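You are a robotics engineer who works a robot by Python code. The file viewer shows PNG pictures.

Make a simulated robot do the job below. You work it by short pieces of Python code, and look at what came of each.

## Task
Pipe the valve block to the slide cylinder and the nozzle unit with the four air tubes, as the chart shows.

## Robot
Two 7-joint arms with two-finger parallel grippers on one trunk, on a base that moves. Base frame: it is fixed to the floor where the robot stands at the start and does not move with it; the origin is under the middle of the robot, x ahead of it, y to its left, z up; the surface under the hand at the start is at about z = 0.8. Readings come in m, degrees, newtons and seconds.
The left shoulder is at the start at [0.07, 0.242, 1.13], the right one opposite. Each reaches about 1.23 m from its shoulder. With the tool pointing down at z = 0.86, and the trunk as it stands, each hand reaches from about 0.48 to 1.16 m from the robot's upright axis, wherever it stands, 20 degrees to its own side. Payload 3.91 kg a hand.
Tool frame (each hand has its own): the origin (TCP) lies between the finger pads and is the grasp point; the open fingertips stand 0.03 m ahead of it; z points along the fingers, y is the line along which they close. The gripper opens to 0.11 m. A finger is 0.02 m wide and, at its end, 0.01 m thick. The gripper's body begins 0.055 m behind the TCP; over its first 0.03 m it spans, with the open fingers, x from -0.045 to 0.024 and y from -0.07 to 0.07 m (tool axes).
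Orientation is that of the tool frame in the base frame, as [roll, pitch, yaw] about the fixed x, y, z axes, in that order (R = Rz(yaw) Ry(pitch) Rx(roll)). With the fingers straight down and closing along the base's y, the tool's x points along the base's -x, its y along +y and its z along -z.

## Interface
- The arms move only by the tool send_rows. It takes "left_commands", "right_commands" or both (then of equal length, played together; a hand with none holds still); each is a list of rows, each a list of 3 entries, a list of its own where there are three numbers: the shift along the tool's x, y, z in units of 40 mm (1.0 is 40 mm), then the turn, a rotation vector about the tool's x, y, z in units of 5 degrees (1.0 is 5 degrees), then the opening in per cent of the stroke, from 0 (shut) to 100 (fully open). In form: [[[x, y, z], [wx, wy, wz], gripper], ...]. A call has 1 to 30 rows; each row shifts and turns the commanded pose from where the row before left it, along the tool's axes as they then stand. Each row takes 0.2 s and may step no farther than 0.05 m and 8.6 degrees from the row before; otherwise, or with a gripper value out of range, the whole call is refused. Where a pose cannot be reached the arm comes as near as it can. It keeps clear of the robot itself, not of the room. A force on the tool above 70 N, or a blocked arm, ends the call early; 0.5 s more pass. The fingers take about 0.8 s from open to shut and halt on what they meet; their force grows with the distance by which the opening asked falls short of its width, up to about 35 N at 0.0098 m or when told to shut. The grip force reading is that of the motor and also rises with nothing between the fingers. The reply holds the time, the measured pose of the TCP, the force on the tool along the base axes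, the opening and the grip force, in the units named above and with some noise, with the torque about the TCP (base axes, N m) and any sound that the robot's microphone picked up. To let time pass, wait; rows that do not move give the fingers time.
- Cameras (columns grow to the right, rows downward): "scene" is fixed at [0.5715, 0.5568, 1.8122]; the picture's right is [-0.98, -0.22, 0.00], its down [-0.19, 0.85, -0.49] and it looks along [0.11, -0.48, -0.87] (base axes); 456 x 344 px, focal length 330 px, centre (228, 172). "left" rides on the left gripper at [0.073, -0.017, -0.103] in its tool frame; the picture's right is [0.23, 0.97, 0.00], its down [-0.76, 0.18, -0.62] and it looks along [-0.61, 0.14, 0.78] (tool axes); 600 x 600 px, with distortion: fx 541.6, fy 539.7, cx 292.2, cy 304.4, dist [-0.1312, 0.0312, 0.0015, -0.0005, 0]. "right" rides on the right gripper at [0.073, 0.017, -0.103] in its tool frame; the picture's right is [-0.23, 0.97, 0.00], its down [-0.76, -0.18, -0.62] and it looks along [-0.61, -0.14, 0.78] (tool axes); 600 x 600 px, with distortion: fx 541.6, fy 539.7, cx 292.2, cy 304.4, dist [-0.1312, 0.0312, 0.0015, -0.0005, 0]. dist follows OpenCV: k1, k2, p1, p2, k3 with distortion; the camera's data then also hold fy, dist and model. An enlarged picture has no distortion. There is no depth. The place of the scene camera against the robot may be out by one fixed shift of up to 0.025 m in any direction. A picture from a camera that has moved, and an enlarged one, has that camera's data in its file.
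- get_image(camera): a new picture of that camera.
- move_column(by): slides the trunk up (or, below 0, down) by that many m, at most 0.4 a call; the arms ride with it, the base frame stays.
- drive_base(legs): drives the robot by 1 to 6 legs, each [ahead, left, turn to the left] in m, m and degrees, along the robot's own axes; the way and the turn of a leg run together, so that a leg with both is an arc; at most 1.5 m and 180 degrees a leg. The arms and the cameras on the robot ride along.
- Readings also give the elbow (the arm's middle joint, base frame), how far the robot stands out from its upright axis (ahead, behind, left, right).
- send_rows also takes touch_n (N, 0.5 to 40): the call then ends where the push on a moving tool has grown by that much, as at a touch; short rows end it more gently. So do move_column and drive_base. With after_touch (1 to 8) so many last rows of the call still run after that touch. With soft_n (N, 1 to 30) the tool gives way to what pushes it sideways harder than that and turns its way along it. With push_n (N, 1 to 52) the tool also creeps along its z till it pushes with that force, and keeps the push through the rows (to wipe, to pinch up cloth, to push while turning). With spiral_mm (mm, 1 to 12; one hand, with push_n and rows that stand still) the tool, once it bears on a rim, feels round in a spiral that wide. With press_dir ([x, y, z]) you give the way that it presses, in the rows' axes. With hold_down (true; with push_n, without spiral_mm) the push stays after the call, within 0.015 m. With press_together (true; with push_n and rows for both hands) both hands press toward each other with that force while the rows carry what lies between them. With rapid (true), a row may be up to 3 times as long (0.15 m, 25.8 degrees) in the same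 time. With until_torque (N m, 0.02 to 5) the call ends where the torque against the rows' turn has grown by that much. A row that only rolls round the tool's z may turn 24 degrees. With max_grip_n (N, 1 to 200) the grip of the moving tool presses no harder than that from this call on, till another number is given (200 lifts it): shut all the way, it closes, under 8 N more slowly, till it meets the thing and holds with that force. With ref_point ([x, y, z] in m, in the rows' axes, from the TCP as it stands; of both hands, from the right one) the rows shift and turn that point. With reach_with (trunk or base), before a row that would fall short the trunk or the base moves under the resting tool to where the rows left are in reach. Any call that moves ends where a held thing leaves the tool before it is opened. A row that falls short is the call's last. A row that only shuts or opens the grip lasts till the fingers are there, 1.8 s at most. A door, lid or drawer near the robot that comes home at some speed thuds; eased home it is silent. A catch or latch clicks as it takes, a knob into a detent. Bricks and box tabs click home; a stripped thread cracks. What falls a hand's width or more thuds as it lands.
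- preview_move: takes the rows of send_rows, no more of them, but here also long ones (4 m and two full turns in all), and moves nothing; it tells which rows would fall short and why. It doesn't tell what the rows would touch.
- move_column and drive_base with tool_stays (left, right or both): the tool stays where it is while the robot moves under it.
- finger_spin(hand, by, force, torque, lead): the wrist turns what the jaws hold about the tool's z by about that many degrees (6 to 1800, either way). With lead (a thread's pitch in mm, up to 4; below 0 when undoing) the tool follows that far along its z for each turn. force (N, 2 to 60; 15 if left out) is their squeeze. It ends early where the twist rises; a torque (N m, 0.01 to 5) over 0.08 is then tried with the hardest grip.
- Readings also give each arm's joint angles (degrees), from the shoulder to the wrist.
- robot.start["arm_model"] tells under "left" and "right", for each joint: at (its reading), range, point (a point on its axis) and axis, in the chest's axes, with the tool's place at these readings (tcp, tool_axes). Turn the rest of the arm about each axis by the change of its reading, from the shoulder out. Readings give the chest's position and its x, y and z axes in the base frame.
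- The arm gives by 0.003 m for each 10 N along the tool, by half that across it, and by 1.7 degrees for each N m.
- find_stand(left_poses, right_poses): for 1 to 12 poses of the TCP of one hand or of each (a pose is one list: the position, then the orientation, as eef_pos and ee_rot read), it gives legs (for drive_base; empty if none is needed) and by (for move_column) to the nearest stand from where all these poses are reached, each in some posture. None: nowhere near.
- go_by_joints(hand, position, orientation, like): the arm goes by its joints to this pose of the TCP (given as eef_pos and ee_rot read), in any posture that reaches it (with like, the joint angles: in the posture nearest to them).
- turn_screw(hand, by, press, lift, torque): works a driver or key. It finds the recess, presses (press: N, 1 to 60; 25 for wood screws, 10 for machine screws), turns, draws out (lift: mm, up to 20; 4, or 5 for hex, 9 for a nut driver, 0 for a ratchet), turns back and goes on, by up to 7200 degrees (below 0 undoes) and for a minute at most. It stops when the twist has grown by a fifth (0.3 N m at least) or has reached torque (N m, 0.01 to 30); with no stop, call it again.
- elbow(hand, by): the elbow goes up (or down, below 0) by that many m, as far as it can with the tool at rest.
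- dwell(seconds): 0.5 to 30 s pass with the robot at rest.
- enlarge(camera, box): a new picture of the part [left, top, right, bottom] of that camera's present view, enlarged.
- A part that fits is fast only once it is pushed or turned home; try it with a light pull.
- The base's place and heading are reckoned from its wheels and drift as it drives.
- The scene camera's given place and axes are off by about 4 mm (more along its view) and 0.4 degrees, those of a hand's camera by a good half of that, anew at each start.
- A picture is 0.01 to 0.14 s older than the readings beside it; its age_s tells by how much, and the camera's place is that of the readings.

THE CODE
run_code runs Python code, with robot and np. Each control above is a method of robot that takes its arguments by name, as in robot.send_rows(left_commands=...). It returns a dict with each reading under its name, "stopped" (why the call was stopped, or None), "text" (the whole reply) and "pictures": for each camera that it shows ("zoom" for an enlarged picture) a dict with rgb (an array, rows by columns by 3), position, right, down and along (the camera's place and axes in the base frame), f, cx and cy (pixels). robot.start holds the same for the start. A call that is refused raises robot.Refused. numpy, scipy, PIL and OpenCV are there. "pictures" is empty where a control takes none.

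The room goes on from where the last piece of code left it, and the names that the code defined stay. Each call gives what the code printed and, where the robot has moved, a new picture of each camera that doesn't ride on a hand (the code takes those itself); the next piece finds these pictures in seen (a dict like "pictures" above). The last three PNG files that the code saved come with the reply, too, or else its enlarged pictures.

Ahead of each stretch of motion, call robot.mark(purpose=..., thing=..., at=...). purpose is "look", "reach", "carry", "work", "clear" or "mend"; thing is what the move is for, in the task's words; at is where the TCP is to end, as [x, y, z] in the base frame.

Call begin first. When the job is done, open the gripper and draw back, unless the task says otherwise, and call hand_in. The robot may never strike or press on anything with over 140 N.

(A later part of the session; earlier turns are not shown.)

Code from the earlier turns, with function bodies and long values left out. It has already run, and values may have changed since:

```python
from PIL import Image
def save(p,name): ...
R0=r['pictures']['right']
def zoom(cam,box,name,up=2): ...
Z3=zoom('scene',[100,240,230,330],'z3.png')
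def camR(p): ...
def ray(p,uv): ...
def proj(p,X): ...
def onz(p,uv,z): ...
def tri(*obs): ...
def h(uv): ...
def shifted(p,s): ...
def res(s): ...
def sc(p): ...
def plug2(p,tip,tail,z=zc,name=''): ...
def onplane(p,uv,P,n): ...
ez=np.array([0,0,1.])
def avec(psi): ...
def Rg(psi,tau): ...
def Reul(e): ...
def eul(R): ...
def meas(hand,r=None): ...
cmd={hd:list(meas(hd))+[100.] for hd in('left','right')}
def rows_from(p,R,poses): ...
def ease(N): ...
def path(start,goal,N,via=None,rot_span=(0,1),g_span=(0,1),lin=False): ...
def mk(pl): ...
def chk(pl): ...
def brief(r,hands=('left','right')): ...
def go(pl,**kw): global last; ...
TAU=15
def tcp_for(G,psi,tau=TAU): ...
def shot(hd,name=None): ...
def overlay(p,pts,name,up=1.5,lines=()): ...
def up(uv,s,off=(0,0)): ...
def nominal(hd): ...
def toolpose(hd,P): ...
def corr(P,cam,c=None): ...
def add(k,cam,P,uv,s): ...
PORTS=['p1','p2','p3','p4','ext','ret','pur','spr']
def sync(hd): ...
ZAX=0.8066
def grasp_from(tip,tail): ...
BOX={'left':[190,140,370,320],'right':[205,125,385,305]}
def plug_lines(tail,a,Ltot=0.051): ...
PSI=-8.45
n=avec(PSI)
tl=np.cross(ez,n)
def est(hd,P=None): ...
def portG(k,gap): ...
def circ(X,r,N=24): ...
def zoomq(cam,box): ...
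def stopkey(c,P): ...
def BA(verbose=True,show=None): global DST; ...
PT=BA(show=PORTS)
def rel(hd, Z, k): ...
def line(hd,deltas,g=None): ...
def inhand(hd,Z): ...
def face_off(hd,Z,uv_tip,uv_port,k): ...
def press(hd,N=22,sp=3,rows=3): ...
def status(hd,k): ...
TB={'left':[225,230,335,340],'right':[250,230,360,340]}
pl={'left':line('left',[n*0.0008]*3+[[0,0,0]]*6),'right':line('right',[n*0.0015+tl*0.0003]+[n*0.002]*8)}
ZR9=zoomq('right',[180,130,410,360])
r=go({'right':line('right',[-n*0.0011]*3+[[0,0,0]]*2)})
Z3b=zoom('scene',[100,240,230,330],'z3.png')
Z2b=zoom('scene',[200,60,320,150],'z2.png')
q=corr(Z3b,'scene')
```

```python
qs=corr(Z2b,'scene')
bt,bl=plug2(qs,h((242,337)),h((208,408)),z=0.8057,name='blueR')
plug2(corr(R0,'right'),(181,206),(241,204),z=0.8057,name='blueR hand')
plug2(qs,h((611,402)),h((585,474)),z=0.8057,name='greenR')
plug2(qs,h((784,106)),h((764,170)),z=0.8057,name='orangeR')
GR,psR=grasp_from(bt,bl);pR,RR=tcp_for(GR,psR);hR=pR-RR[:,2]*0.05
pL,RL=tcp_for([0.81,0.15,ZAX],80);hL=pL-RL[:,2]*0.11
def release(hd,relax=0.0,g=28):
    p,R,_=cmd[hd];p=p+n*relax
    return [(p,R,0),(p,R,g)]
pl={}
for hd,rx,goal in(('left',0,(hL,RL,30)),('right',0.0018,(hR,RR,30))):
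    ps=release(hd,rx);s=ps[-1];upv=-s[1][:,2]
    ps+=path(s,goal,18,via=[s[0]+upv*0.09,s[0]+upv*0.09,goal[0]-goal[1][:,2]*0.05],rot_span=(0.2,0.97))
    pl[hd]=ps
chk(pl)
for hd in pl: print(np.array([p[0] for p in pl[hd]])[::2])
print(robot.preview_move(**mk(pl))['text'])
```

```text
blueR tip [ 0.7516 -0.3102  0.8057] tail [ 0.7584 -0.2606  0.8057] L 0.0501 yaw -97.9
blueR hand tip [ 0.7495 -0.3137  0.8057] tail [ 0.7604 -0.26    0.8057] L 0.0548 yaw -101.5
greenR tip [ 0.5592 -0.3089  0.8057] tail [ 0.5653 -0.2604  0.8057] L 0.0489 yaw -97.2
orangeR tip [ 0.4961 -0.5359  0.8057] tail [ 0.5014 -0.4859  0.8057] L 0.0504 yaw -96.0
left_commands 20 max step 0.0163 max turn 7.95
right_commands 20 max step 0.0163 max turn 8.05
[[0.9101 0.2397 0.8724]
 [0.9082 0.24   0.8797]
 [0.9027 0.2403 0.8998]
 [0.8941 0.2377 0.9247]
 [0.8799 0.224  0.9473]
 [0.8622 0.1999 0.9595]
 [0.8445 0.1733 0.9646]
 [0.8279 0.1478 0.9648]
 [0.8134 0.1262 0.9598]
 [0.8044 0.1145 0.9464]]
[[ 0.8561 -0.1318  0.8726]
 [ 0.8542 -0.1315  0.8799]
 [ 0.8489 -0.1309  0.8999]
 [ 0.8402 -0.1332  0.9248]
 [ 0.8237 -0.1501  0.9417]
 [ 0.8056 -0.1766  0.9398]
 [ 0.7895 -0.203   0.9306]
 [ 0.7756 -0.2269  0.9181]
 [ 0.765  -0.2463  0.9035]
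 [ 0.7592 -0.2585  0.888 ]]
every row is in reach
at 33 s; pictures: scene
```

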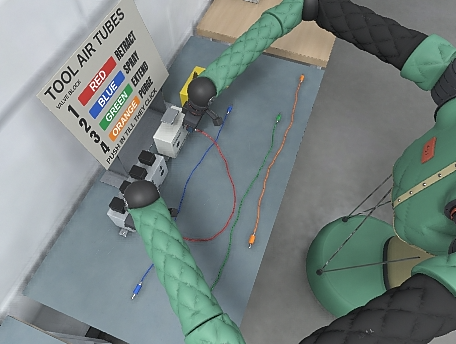

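```python
robot.mark(purpose='clear',thing='red air tube',at=[float(v) for v in pl['left'][1][0]])
r=go({hd:pl[hd][:2] for hd in pl})
assert min(r['left_gripper_width'],r['right_gripper_width'])>0.02
robot.mark(purpose='reach',thing='blue air tube plug',at=[float(v) for v in pR])
r=go({hd:pl[hd][2:] for hd in pl})
L4=shot('left','l.png');R4=shot('right')
HB={'left':[200,90,400,290],'right':[190,60,390,260]}
ZR10=zoomq('right',HB['right'])
overlay(corr(ZR10,'right'),[bt,bl],'r.png',lines=plug_lines(bl,bt-bl))
```

```text
t 33.8 stopped: None
  left [0.9115, 0.2395, 0.8709] [-180.0, 14.8, 171.6] F [0.3, 0.9, 0.9] T [0.02, 0.0, 0.0] w 0.0308 gf 0.1 q [83.3, 43.5, -87.5, 90.8, -104.9, 76.1, -139.7]
  right [0.8559, -0.1325, 0.8718] [-179.9, 15.2, 171.5] F [0.1, -0.3, 0.2] T [-0.01, -0.01, 0.01] w 0.0306 gf 0.1 q [89.0, 37.4, -96.1, 98.3, -106.9, 78.2, -108.0]
  > left joints allow a turn about the tool's z of: [30.0, -320.0]
  > right joints allow a turn about the tool's z of: [310.0, -60.0]
t 38.4 stopped: None
  left [0.8031, 0.1141, 0.9375] [-179.9, 15.0, -100.0] F [0.9, 0.1, -0.1] T [-0.01, -0.01, 0.02] w 0.0327 gf 0.1 q [91.4, 33.0, -92.5, 98.9, -98.2, 100.3, -34.8]
  right [0.7575, -0.2627, 0.879] [179.6, 14.5, 82.1] F [-0.4, -0.2, -0.2] T [-0.03, 0.0, 0.01] w 0.032 gf 0.0 q [88.5, 47.8, -95.1, 106.3, -99.5, 97.2, -23.6]
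  > left joints allow a turn about the tool's z of: [130.0, -210.0]
  > right joints allow a turn about the tool's z of: [200.0, -140.0]
at 38 s; pictures: scene, l.png, r.png
```

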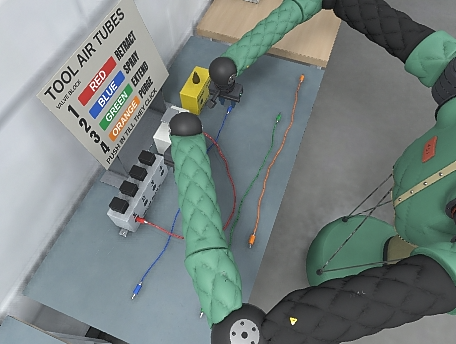

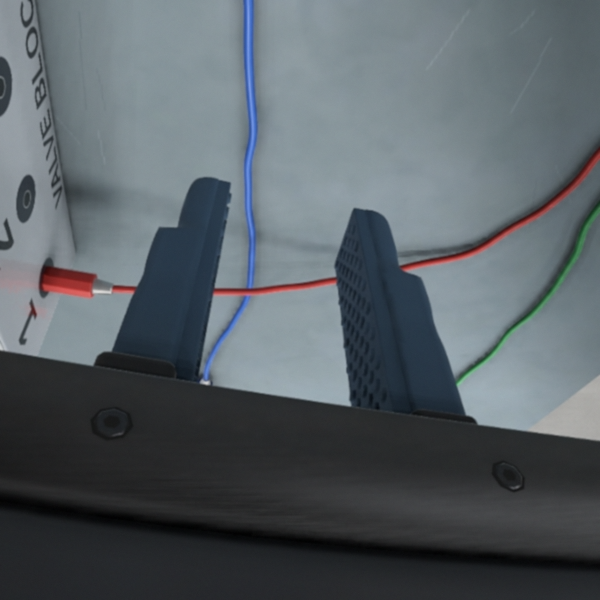

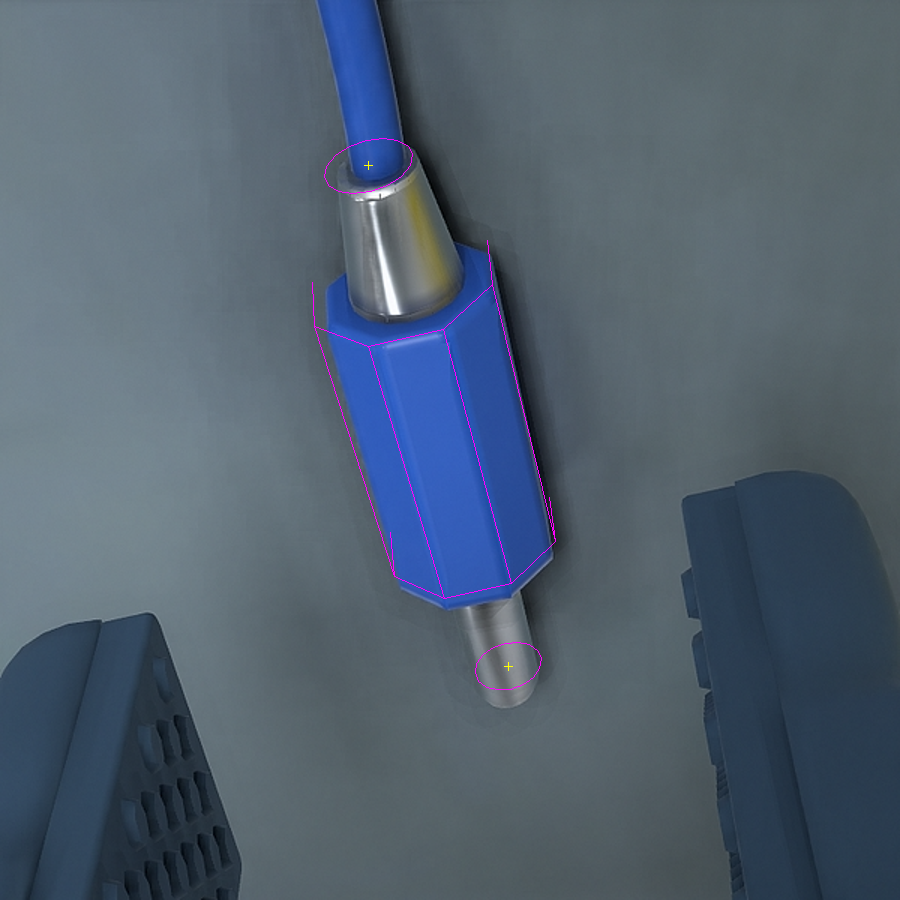

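```python
ZAX=0.8068
bl2=onz(corr(ZR10,'right'),up((378,171),1.5),0.8057);bt2=onz(corr(ZR10,'right'),up((509,685),1.5),0.8057)
GR,psR=grasp_from((bt2+bt)/2,(bl2+bl)/2);print(GR,psR,grasp_from(bt2,bl2))
pR,RR=tcp_for(GR,psR)
cmd['right'][0],cmd['right'][1]=est('right')
robot.mark(purpose='reach',thing='blue air tube plug',at=[float(v) for v in pR])
r=go({'right':path(cmd['right'],(pR,RR,28),6,rot_span=(0,.7))})
print(est('right')[0],pR)
save(zoomq('right',BOX['right']),'r.png')
```

```text
[ 0.7557 -0.2812  0.8068] -98.42497040164551 (array([ 0.7557, -0.2815,  0.8068]), np.float64(-98.95781901131603))
t 40.1 stopped: None
  right [0.7542, -0.2734, 0.8311] [-179.8, 15.2, 81.7] F [-0.1, -0.6, -0.2] T [-0.01, 0.01, -0.01] w 0.0311 gf 0.1 q [85.6, 48.1, -96.4, 105.4, -102.0, 95.1, -23.6]
  > right joints allow a turn about the tool's z of: [200.0, -150.0]
[ 0.7538 -0.2733  0.8311] [ 0.7567 -0.2743  0.8329]
at 40 s; pictures: scene, r.png
```

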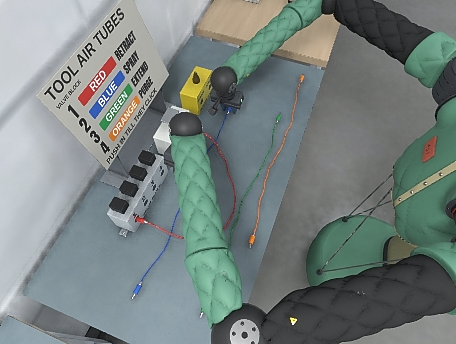

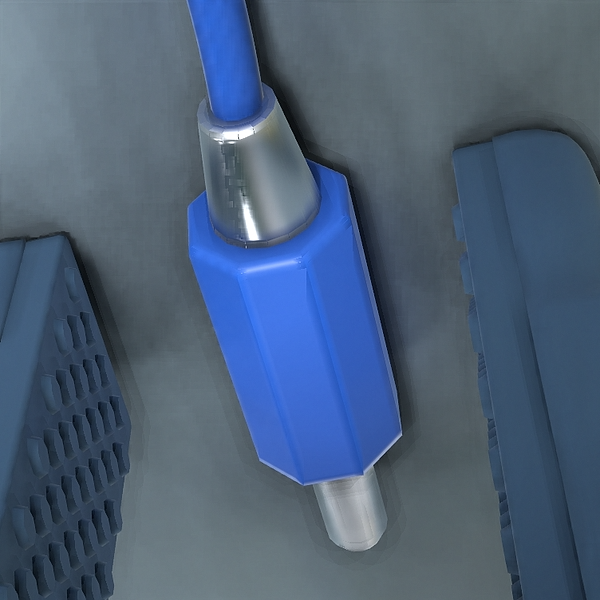

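```python
r=go({'right':line('right',[[0,0,0]],g=0)})
ZgR=zoomq('right',BOX['right']);save(ZgR,'r.png')
assert 0.009<r['right_gripper_width']<0.015
p,R,_=cmd['right']
goal=p+avec(-98.4)*0.275+ez*0.038
robot.mark(purpose='carry',thing='blue air tube, drawn out from under the red one',at=[float(v) for v in goal])
pl={'right':path(cmd['right'],(goal,Rg(-85,TAU),0),16,via=[p+avec(-98.4)*0.02+ez*0.025],rot_span=(0.5,1))}
chk(pl)
r=go(pl)
L5=shot('left','l.png')
```

```text
t 40.9 stopped: None
  right [0.7541, -0.2734, 0.8312] [-179.8, 15.1, 81.8] F [0.1, -0.3, 0.3] T [-0.03, -0.02, -0.02] w 0.0119 gf 35.1 q [85.6, 48.2, -96.4, 105.4, -101.9, 95.1, -23.7]
  > right joints allow a turn about the tool's z of: [200.0, -150.0]
right_commands 16 max step 0.0218 max turn 2.09
t 44.6 stopped: None
  right [0.7162, -0.5477, 0.8682] [-179.9, 15.1, 94.8] F [0.2, -0.9, 1.0] T [-0.01, -0.01, 0.0] w 0.0119 gf 35.2 q [88.0, 71.9, -95.8, 106.2, -106.1, 90.1, -59.3]
  > right joints allow a turn about the tool's z of: [230.0, -110.0]
at 45 s; pictures: scene, r.png, l.png
```

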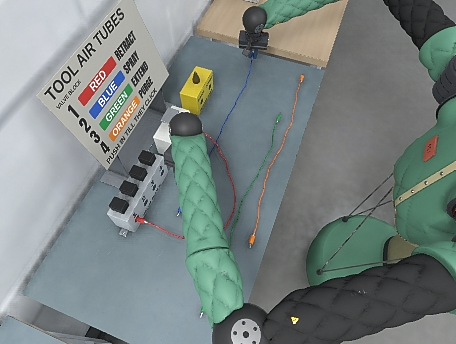

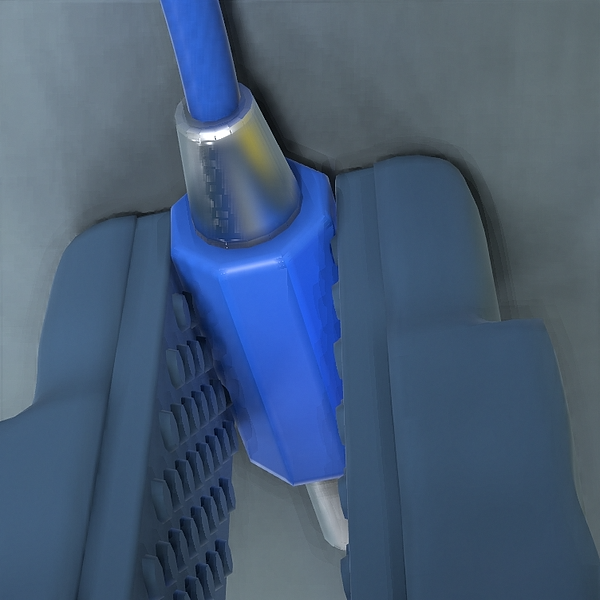

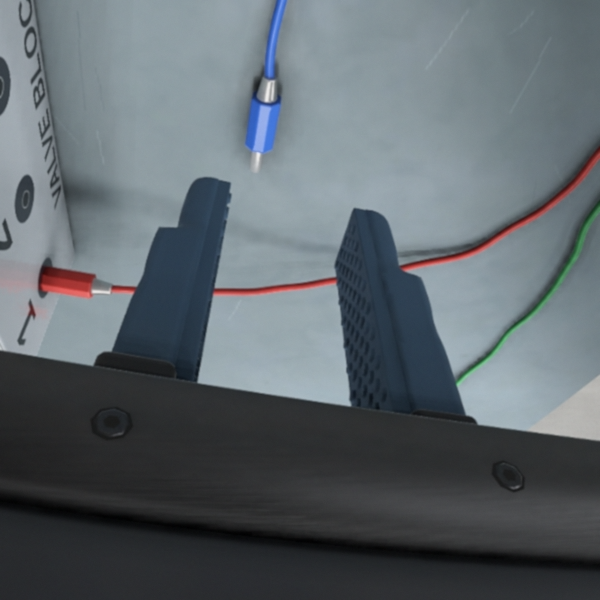

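```python
ZL12=zoomq('left',[205,65,325,185]);save(ZL12,'l.png')
Zs=zoom('scene',[160,195,200,235],'z.png')
```

```text
z.png (344, 456, 3) 2837.6 640.8 -197.8
at 45 s; pictures: l.png, z.png
```

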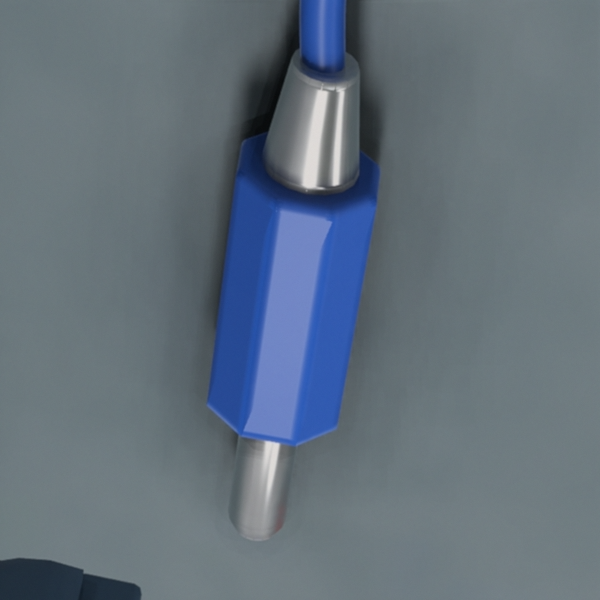

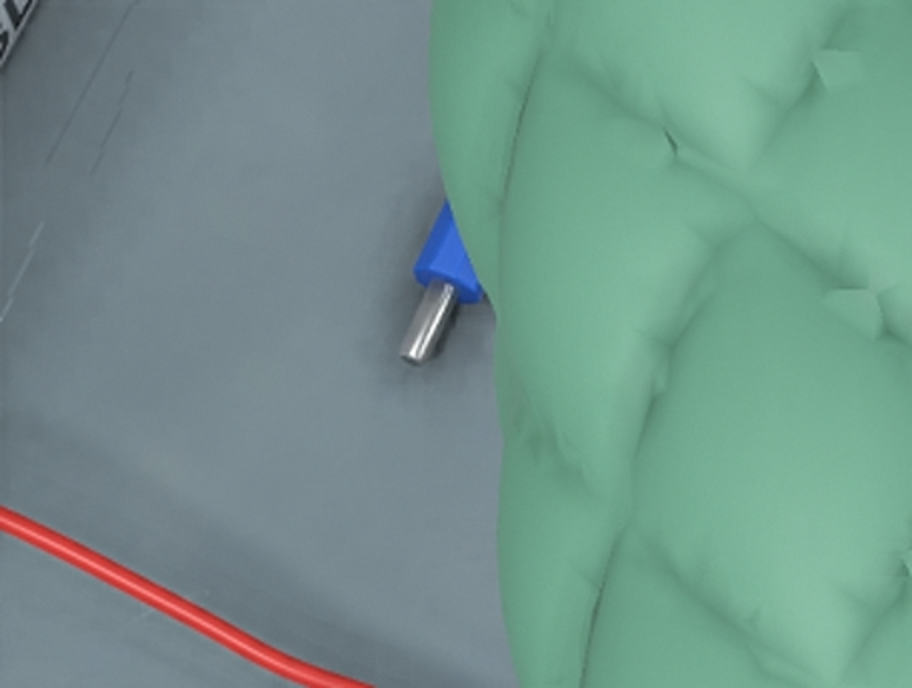

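```python
q=corr(ZL12,'left')
bt,bl=plug2(q,(255,524),(324,66),z=0.8057,name='blueL hand')
print(onz(corr(Zs,'scene'),h((412,358)),0.8057), tri((q,(255,524)),(corr(Zs,'scene'),h((412,358)))))
GL,psL=grasp_from(bt,bl);pL,RL=tcp_for(GL,psL)
cmd['left'][0],cmd['left'][1]=est('left')
robot.mark(purpose='reach',thing='blue air tube plug',at=[float(v) for v in pL])
r=go({'left':path(cmd['left'],(pL,RL,28),9,via=[pL-RL[:,2]*0.05],rot_span=(0,.7))})
print(est('left')[0],pL)
save(zoomq('left',BOX['left']),'l.png')
```

```text
blueL hand tip [0.8232 0.1868 0.8057] tail [0.8167 0.1358 0.8057] L 0.0514 yaw 82.8
[0.8229 0.1869 0.8057] (array([0.823 , 0.1869, 0.8056]), [0.00012699160441165255, 0.00012699160441158642])
t 47.3 stopped: None
  left [0.8192, 0.1491, 0.8333] [-179.8, 15.2, -97.2] F [0.6, 0.0, 0.1] T [0.02, 0.01, 0.01] w 0.0309 gf 0.1 q [85.7, 34.6, -95.3, 95.7, -103.6, 94.6, -35.3]
  > left joints allow a turn about the tool's z of: [130.0, -210.0]
[0.8187 0.1493 0.8331] [0.8184 0.1492 0.8329]
at 47 s; pictures: scene, l.png
```

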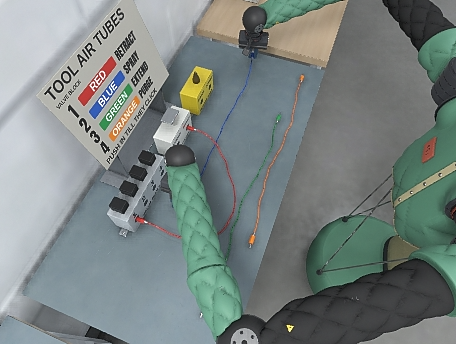

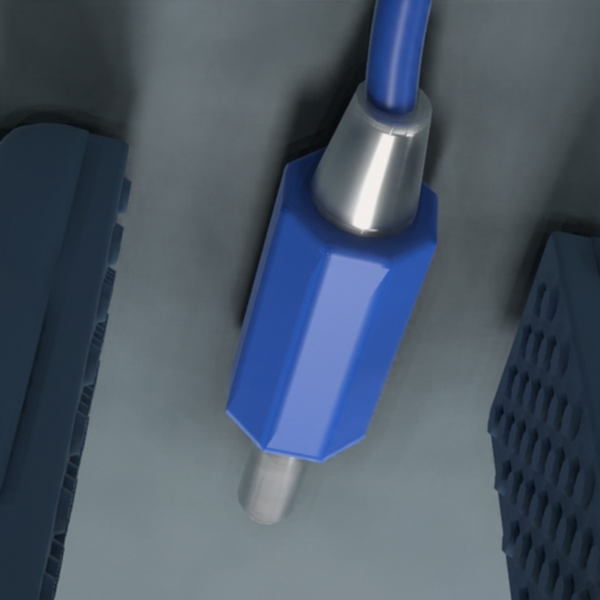

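```python
r=go({'left':line('left',[[0,0,0]],g=0)})
ZgL=zoomq('left',BOX['left'])
assert 0.009<r['left_gripper_width']<0.015
zg={'left':(est('left')[0][2]+0.8331)/2,'right':0.8311}
LAT={'left':-0.0007,'right':0.0}
def standoff(hd,k,gap=0.004):
    t,T=tcp_for(PT[k]-n*(0.0305+gap)+tl*LAT[hd],PSI); t[2]=zg[hd]+0.0382; return t,T
for hd in('left','right'): cmd[hd][0]=(cmd[hd][0]+est(hd)[0])/2
aL,AL=standoff('left','p2');aR,AR=standoff('right','spr')
robot.mark(purpose='carry',thing='blue air tube to valve port 2 and SPRAY',at=[float(v) for v in aL])
sL,sR=cmd['left'][0],cmd['right'][0]
pl={'left':line('left',[[0,0,0]]*2)+path(cmd['left'],(aL,AL,0),17,via=[sL+[0,0,0.045],aL-n*0.04+[0,0,0.003]],rot_span=(0.1,0.92)),
    'right':path(cmd['right'],(aR,AR,0),19,via=[sR+[0.01,0.10,0.005],aR-n*0.07+[0,0,0.003]],rot_span=(0.05,0.92))}
chk(pl)
r=go(pl)
def look(hds,ks):
    ims=[]
    for hd,k in zip(hds,ks):
        d=status(hd,k);Z=zoomq(hd,TB[hd]);globals()['ZT_'+hd]=Z
        G,a=inhand(hd,Z);q=corr(Z,hd)
        print('  px per mm along n',(proj(q,G+a*0.0315)-proj(q,G+a*0.0305)),'left',(proj(q,G+a*0.0305+tl*0.001)-proj(q,G+a*0.0305)),'up',(proj(q,G+a*0.0305+ez*0.001)-proj(q,G+a*0.0305)))
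        save(Z,hd[0]+'.png')
look(('left','right'),('p2','spr'))
```

```text
t 47.8 stopped: None
  left [0.8191, 0.149, 0.8338] [-179.9, 15.2, -97.2] F [-0.4, -0.6, -0.1] T [0.0, 0.0, 0.01] w 0.0117 gf 34.9 q [85.7, 34.6, -95.3, 95.6, -103.5, 94.7, -35.3]
  > left joints allow a turn about the tool's z of: [130.0, -210.0]
left_commands 19 max step 0.0075 max turn 8.18
right_commands 19 max step 0.0163 max turn 5.79
t 52.0 stopped: None
  left [0.883, 0.1848, 0.8731] [-180.0, 15.1, 171.3] F [1.0, 0.2, 0.2] T [-0.01, 0.02, -0.03] w 0.0117 gf 34.7 q [89.6, 41.3, -95.9, 94.9, -102.3, 73.0, -132.7]
  right [0.8049, -0.3383, 0.8685] [179.7, 15.2, 171.4] F [0.1, 1.0, -1.0] T [0.0, -0.02, 0.0] w 0.0119 gf 34.7 q [89.0, 57.6, -96.0, 106.4, -105.9, 75.1, -120.0]
  > left joints allow a turn about the tool's z of: [40.0, -310.0]
  > right joints allow a turn about the tool's z of: [300.0, -50.0]
left G to port: n 34.3 left 1.0 up -2.1 mm [-179.9669   15.0587  171.2846]
  px per mm along n [-3.0333  9.8629] left [16.5212  2.9499] up [-1.4497 13.3323]
right G to port: n 35.3 left -0.8 up 1.6 mm [179.7283  15.1666 171.3451]
  px per mm along n [ 3.2681 10.2547] left [16.7271 -3.197 ] up [ 1.4159 13.3513]
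at 52 s; pictures: scene, l.png, r.png
```

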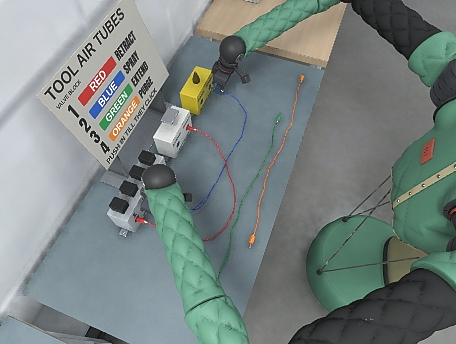

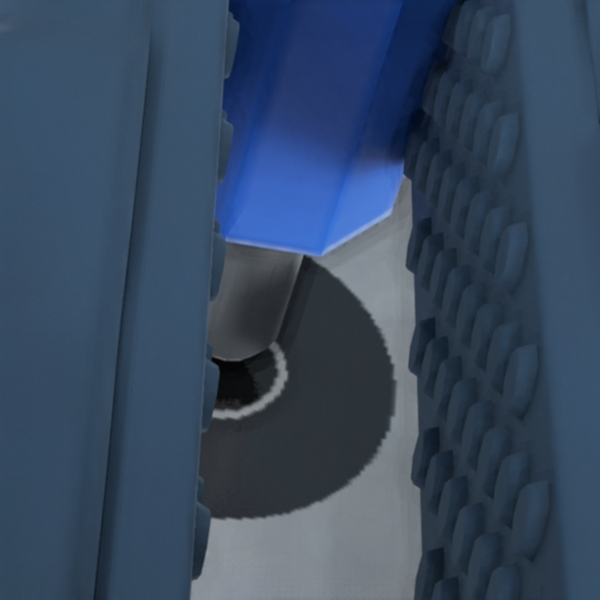

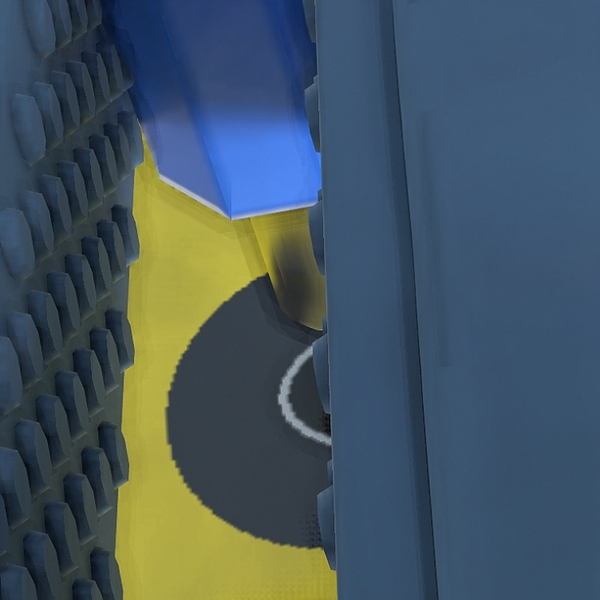

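```python
ZR11=zoomq('right',[260,100,600,440]);save(ZR11,'r.png')
Zs=zoom('scene',[195,70,235,110],'z.png')
a=zoomq('right',BOX['right']);b=zoomq('left',BOX['left'])
Image.fromarray(np.vstack([np.hstack([ZgR['rgb'],a['rgb']]),np.hstack([ZgL['rgb'],b['rgb']])]).astype(np.uint8)).save('c.png')
```

```text
z.png (344, 456, 3) 2837.6 339.8 877.2
at 52 s; pictures: r.png, z.png, c.png
```

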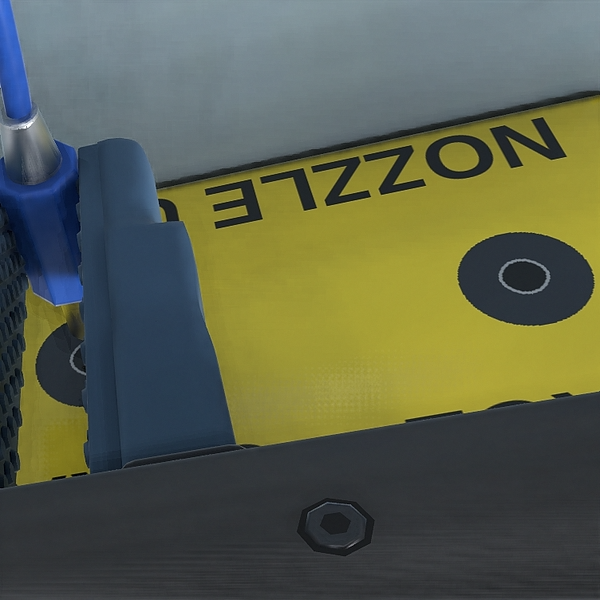

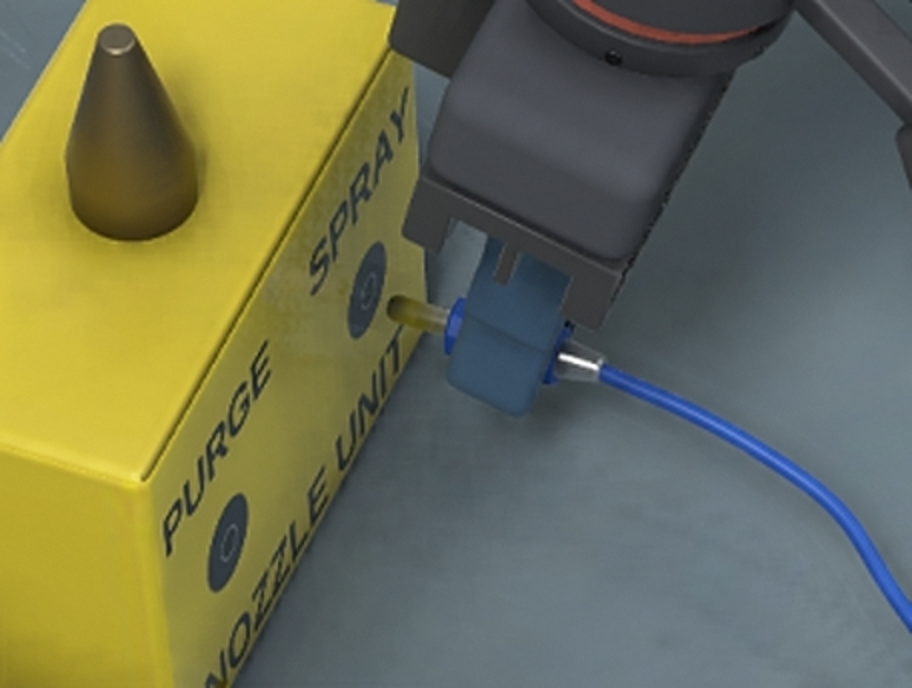

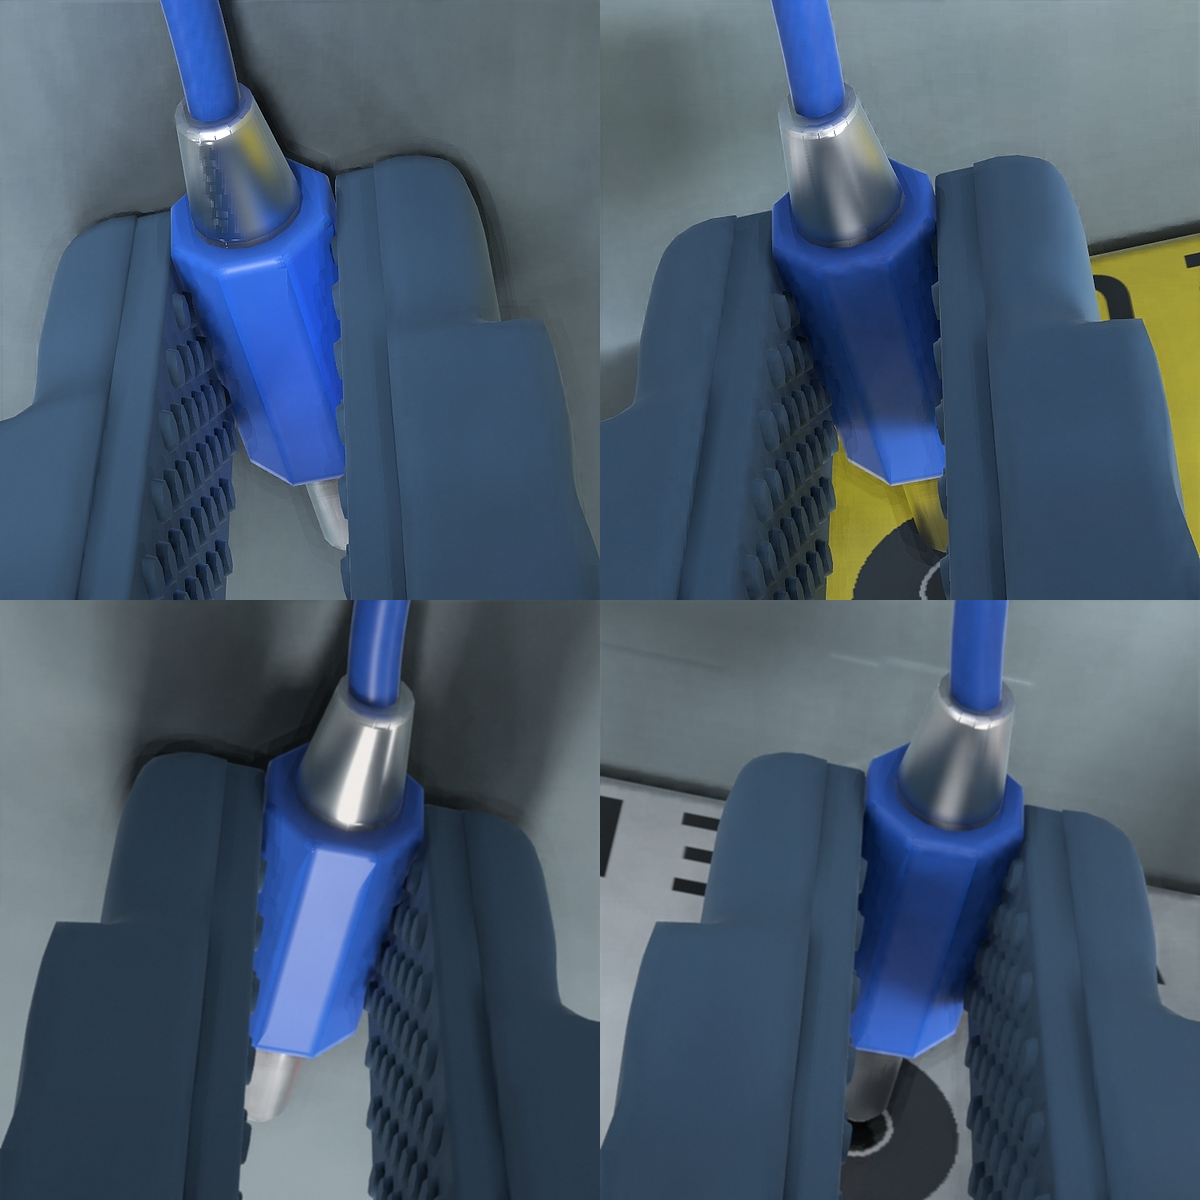

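```python
qs=corr(Zs,'scene');qh=corr(ZT_right,'right')
tip,e1=tri((qs,h((390,307))),(qh,(325,298)));port,e2=tri((qs,h((368,290))),(qh,(344,396)))
tail,e3=tri((qs,h((603,372))),(corr(a,'right'),(216,108)))
d=port-tip;print(tip,e1,port,e2,PT['spr'],'port-tip n,l,z',d@n,d@tl,d[2]);print(tip-tail,np.linalg.norm(tip-tail),e3)
add('spr','right',ZT_right,(344,396),4);add('pur','right',ZR11,(525,276),1);add('spr','scene',Zs,h((368,290)),1);add('pur','scene',Zs,h((229,543)),1)
add('p2','left',ZT_left,(221,368),4)
PT=BA(verbose=False,show=PORTS)
```

```text
[ 0.8417 -0.3424  0.8427] [0.0007073898952634069, 0.0007073898952636125] [ 0.8469 -0.3434  0.846 ] [0.0007061056233864813, 0.0007061056233862627] [ 0.8475 -0.3447  0.8437] port-tip n,l,z 0.005289956480014389 -0.0001831598475709071 0.0032607773189560207
[ 0.0512 -0.0082  0.0002] 0.05185984426170125 [0.0011140794043653507, 0.0011140794043654099]
rms 0.44646704472242066 max 2.2496415532244023
p1 [0.9325 0.2371 0.8441] [0.811  0.5104 0.7699]
p2 [0.9243 0.1795 0.844 ] [0.8119 0.4686 0.7727]
p3 [0.9165 0.1217 0.8441] [0.9417 0.7008 0.7945]
p4 [0.908  0.0644 0.8442] [0.8082 0.6419 0.7962]
ext [ 0.8906 -0.0569  0.8442] [0.8903 0.5549 0.7718]
ret [ 0.8787 -0.1365  0.8441] [0.8758 0.5606 0.782 ]
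pur [ 0.8595 -0.2649  0.8441] [0.7799 0.5406 0.748 ]
spr [ 0.8481 -0.3444  0.8443] [0.8683 0.6546 0.7886]
at 52 s; pictures: none, as the robot has not moved
```

```python
def push(hd,k,corrv,togo,thing,N=22):
    # togo: way to the catch
    robot.mark(purpose='work',thing=thing,at=[float(v) for v in cmd[hd][0]+n*(togo+0.004)])
    corrv=np.array(corrv,float)
    m=int(np.ceil((togo-0.002)/0.003))
    d=[corrv*0.6+n*0.0008,corrv*0.4+n*0.0012]+[n*(togo-0.002)/m]*m+[n*0.0015]*3+[n*0.001]*8
    r=go({hd:line(hd,d)},touch_n=N)
    status(hd,k); return r
def pull(hds,thing):
    robot.mark(purpose='work',thing='light pull on the '+thing,at=[float(v) for v in cmd[hds[0]][0]-n*0.003])
    r=go({hd:line(hd,[-n*0.0011]*3+[[0,0,0]]*2) for hd in hds})
    for hd in hds: print(hd,'mean force',r.get(hd+'_mean force'))
    return r
SB={'left':[170,140,400,370],'right':[180,130,410,360]}
r=push('left','p2',[0,0,0],0.0155,'blue air tube into valve port 2')
save(zoomq('left',SB['left']),'l.png')
```

```text
t 55.8 stopped: stopped in row 16 (left hand): the force on the tool changed by as much as was asked; the commanded pose now lies on the row's line, as far along as the tool got
  left [0.9033, 0.1816, 0.8731] [179.9, 14.4, 171.2] F [-4.8, 1.9, 0.2] T [0.03, 0.08, 0.09] w 0.0119 gf 34.6 q [89.5, 39.5, -95.6, 91.4, -101.3, 73.5, -134.6]
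  > left joints allow a turn about the tool's z of: [30.0, -310.0]
  > heard: snap
  > stopped in row 16 (left hand): the force on the tool changed by as much as was asked; the commanded pose now lies on the row's line, as far along as the tool got
left G to port: n 14.5 left 0.6 up -2.4 mm [179.8792  14.3804 171.2934]
at 56 s; pictures: scene, l.png
```

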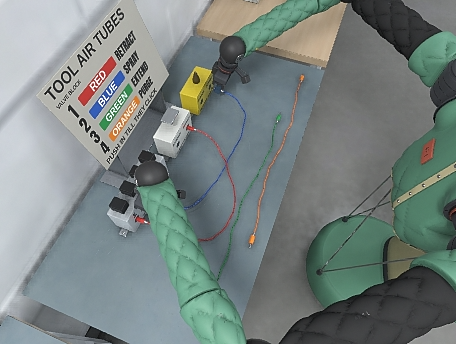

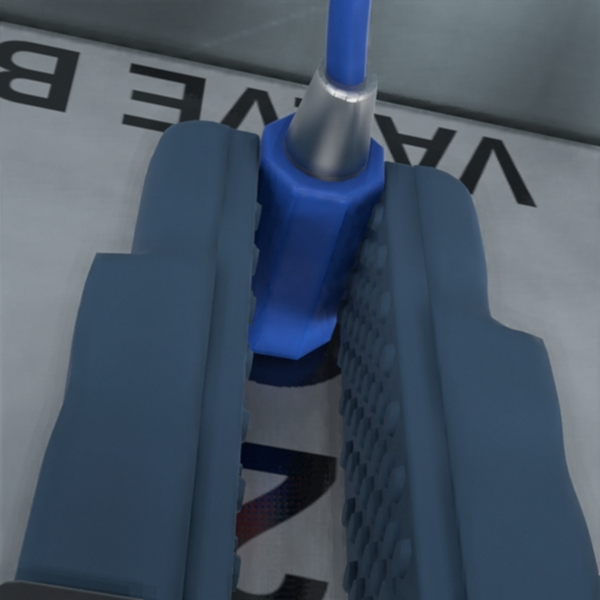

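```python
r=push('right','spr',ez*0.0025-tl*0.0002,0.018,'blue air tube into SPRAY')
save(zoomq('right',SB['right']),'r.png')
```

```text
t 60.0 stopped: stopped in row 19 (right hand): the force on the tool changed by as much as was asked; the commanded pose now lies on the row's line, as far along as the tool got
  right [0.8264, -0.341, 0.8715] [179.7, 14.5, 171.5] F [-5.4, -0.6, 0.5] T [-0.02, 0.1, -0.05] w 0.0119 gf 35.5 q [88.9, 56.0, -95.3, 102.7, -104.5, 75.5, -122.5]
  > right joints allow a turn about the tool's z of: [300.0, -50.0]
  > heard: snap
  > stopped in row 19 (right hand): the force on the tool changed by as much as was asked; the commanded pose now lies on the row's line, as far along as the tool got
right G to port: n 14.6 left -0.3 up -1.1 mm [179.6918  14.4326 171.4829]
at 60 s; pictures: scene, r.png
```

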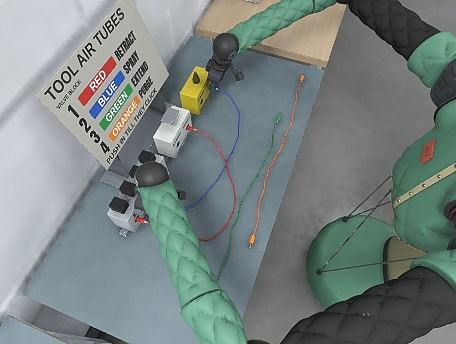

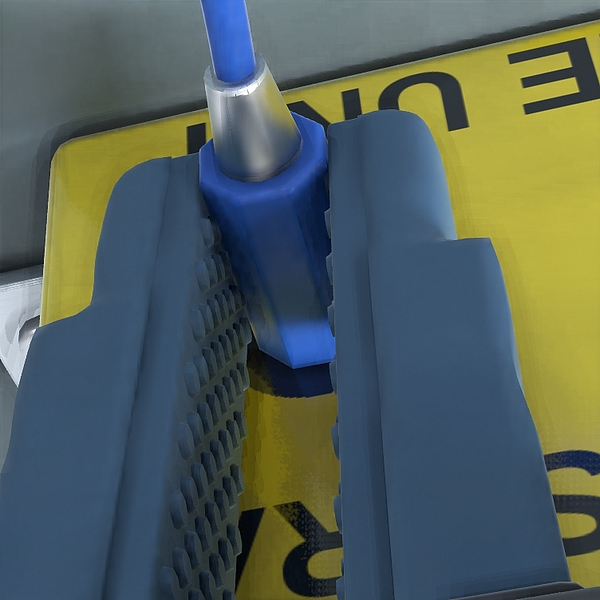

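```python
r=pull(('left','right'),'blue air tube plugs')
status('left','p2');status('right','spr')
Z2b=zoom('scene',[200,60,320,150],'z2.png')
Z3b=zoom('scene',[170,190,300,330],'z3.png')
```

```text
t 61.0 stopped: None
  left [0.903, 0.1828, 0.8727] [-180.0, 15.6, 171.4] F [9.3, -1.4, 1.3] T [-0.04, -0.26, 0.03] w 0.0119 gf 35.6 q [89.4, 40.1, -95.5, 92.5, -102.4, 72.6, -133.8]
  right [0.826, -0.3408, 0.8711] [179.8, 15.3, 171.3] F [3.8, -1.8, -0.2] T [-0.05, -0.07, -0.06] w 0.0119 gf 34.7 q [88.9, 56.4, -95.3, 103.5, -105.5, 75.2, -121.7]
  > left joints allow a turn about the tool's z of: [30.0, -310.0]
  > right joints allow a turn about the tool's z of: [300.0, -50.0]
left mean force [9.29, -1.0, 0.76]
right mean force [2.8, -1.59, 0.56]
left G to port: n 14.8 left -0.1 up -1.7 mm [-179.9591   15.5832  171.4029]
right G to port: n 14.5 left -0.5 up -0.6 mm [179.8186  15.2717 171.4024]
z2.png (344, 456, 3) 1253.8 106.4 426.6
z3.png (344, 456, 3) 810.7 210.8 -44.2
at 61 s; pictures: scene, z2.png, z3.png
```

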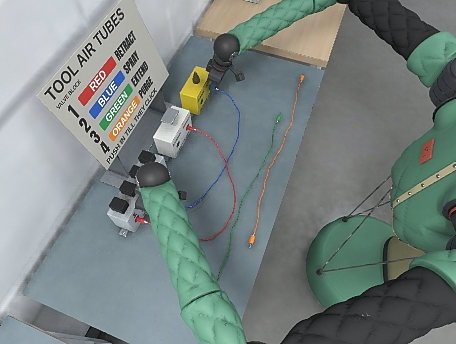

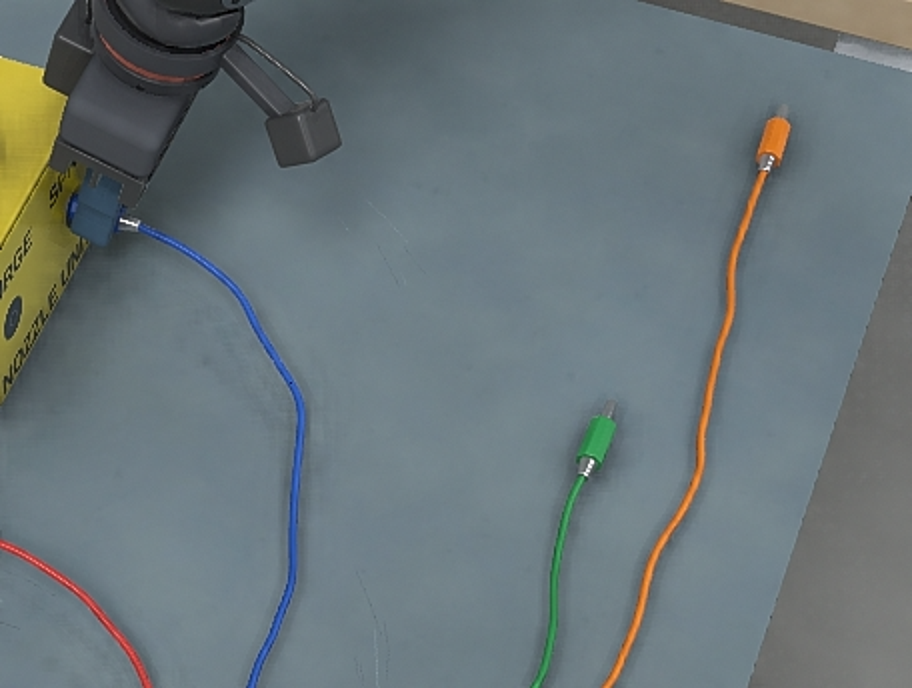

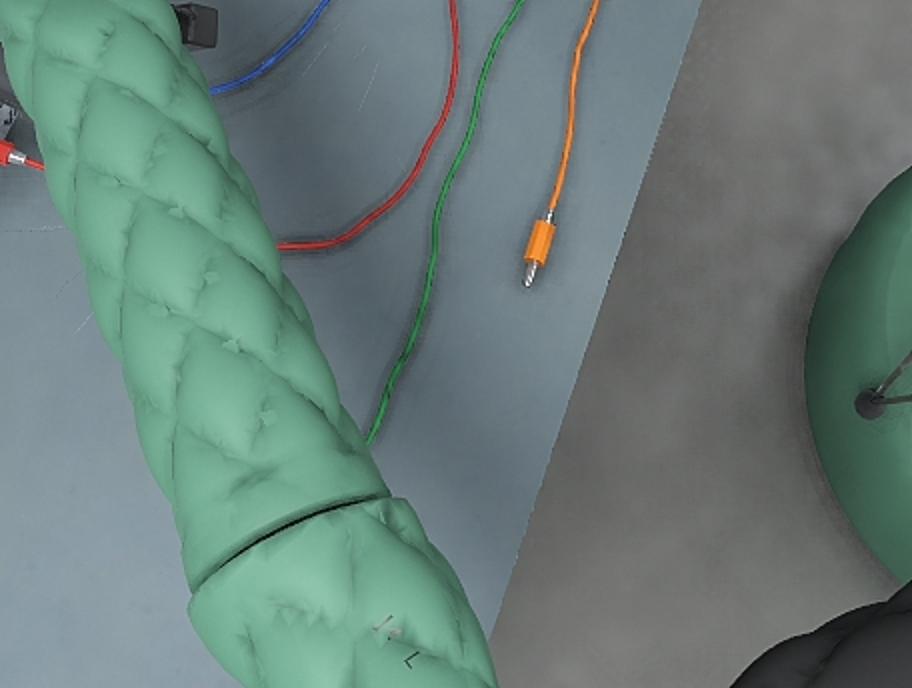

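```python
r=go({'left':line('left',[n*0.001]*2+[[0,0,0]]*2),'right':line('right',[-n*0.0007]*2+[[0,0,0]]*2)})
print(r.get('left_mean force'),r.get('right_mean force'));status('right','spr')
qs=corr(Z2b,'scene')
gRt,gRl=plug2(qs,h((611,401)),h((585,475)),z=0.8057,name='greenR')
gLt,gLl=plug2(corr(Z3,'scene'),h((707,570)),h((755,443)),z=0.8057,name='greenL')
GR,psR=grasp_from(gRt,gRl);pR,RR=tcp_for(GR,psR);hR=pR-RR[:,2]*0.05
GL,psL=grasp_from(gLt,gLl);pL,RL=tcp_for(GL,psL);hL=pL-RL[:,2]*0.05
pl={}
for hd,rx,goal in(('left',0,(hL,RL,30)),('right',0.0016,(hR,RR,30))):
    ps=release(hd,rx);s=ps[-1];upv=-s[1][:,2]
    ps+=path(s,goal,19,via=[s[0]+upv*0.09,s[0]+upv*0.09,goal[0]-goal[1][:,2]*0.06],rot_span=(0.15,0.97))
    pl[hd]=ps
chk(pl)
for hd in pl: print(np.array([p[0] for p in pl[hd]])[:8])
print(robot.preview_move(**mk(pl))['text'])
```

```text
t 61.9 stopped: None
  left [0.9031, 0.1828, 0.8728] [-179.8, 15.3, 171.2] F [4.0, -1.3, 0.6] T [-0.06, -0.17, -0.03] w 0.0119 gf 34.9 q [89.4, 40.1, -95.5, 92.3, -102.1, 72.7, -134.1]
  right [0.8239, -0.3408, 0.8699] [179.8, 15.6, 171.4] F [9.6, -3.0, -2.7] T [-0.05, -0.14, -0.03] w 0.0119 gf 34.8 q [88.9, 56.5, -95.3, 103.8, -105.8, 75.2, -121.5]
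  > left joints allow a turn about the tool's z of: [30.0, -310.0]
  > right joints allow a turn about the tool's z of: [300.0, -50.0]
[3.18, -2.19, 1.26] [9.35, -3.02, -2.98]
right G to port: n 16.6 left -0.6 up 0.3 mm [179.8198  15.4519 171.3651]
greenR tip [ 0.5601 -0.3099  0.8057] tail [ 0.566  -0.2602  0.8057] L 0.0501 yaw -96.7
greenL tip [0.6713 0.4613 0.8057] tail [0.6646 0.4111 0.8057] L 0.0506 yaw 82.4
left_commands 21 max step 0.0255 max turn 7.31
right_commands 21 max step 0.0218 max turn 7.08
[[0.902  0.1818 0.8731]
 [0.902  0.1818 0.8731]
 [0.8991 0.1823 0.8845]
 [0.8951 0.1832 0.8986]
 [0.8889 0.1859 0.9144]
 [0.8785 0.1928 0.9291]
 [0.8638 0.2048 0.9386]
 [0.8472 0.2198 0.9432]]
[[ 0.8233 -0.3405  0.8715]
 [ 0.8233 -0.3405  0.8715]
 [ 0.8208 -0.3402  0.8812]
 [ 0.8175 -0.3397  0.8932]
 [ 0.8126 -0.3387  0.907 ]
 [ 0.8046 -0.3366  0.9213]
 [ 0.7916 -0.3324  0.9331]
 [ 0.7745 -0.3264  0.94  ]]
every row is in reach
at 62 s; pictures: scene
```

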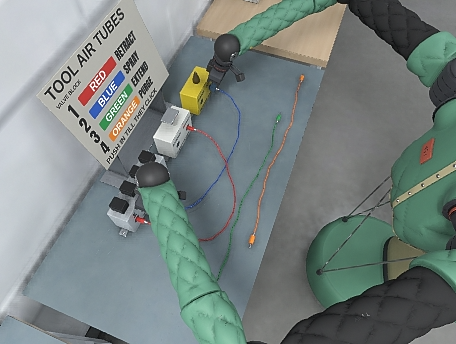

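```python
robot.mark(purpose='clear',thing='blue air tube',at=[float(v) for v in pl['left'][1][0]])
r=go({hd:pl[hd][:2] for hd in pl})
assert min(r['left_gripper_width'],r['right_gripper_width'])>0.02
robot.mark(purpose='reach',thing='green air tube plugs',at=[float(v) for v in pL])
r=go({hd:pl[hd][2:] for hd in pl})
ZhL=zoomq('left',HB['left']);ZhR=zoomq('right',HB['right'])
overlay(corr(ZhL,'left'),[gLt,gLl],'l.png',up=1);overlay(corr(ZhR,'right'),[gRt,gRl],'r.png',up=1)
Zs=zoom('scene',[110,70,260,235],'z.png')
```

```text
t 63.0 stopped: None
  left [0.902, 0.1827, 0.8725] [-179.6, 14.7, 171.4] F [-0.6, 0.9, -0.7] T [0.0, -0.02, 0.02] w 0.0307 gf 0.1 q [89.3, 39.9, -95.4, 91.9, -101.5, 72.9, -134.4]
  right [0.8241, -0.3396, 0.8702] [179.8, 15.5, 171.4] F [0.1, 0.4, -0.3] T [-0.03, 0.02, 0.03] w 0.0307 gf 0.1 q [88.8, 56.4, -95.3, 103.7, -105.6, 75.2, -121.5]
  > left joints allow a turn about the tool's z of: [30.0, -310.0]
  > right joints allow a turn about the tool's z of: [300.0, -50.0]
t 67.9 stopped: None
  left [0.6633, 0.413, 0.8762] [-179.5, 14.7, -97.3] F [0.3, 0.4, -1.1] T [0.0, -0.02, -0.01] w 0.0318 gf 0.1 q [90.4, 67.8, -97.5, 118.9, -104.5, 93.4, -45.6]
  right [0.5676, -0.2585, 0.877] [179.4, 15.3, 82.8] F [0.6, -0.3, -0.7] T [0.02, -0.01, 0.03] w 0.0316 gf 0.2 q [87.2, 57.5, -95.0, 131.5, -99.5, 100.3, -8.9]
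  > left joints allow a turn about the tool's z of: [120.0, -220.0]
  > right joints allow a turn about the tool's z of: [180.0, -160.0]
z.png (344, 456, 3) 687.9 317.6 212.7
at 68 s; pictures: scene, l.png, r.png, z.png
```

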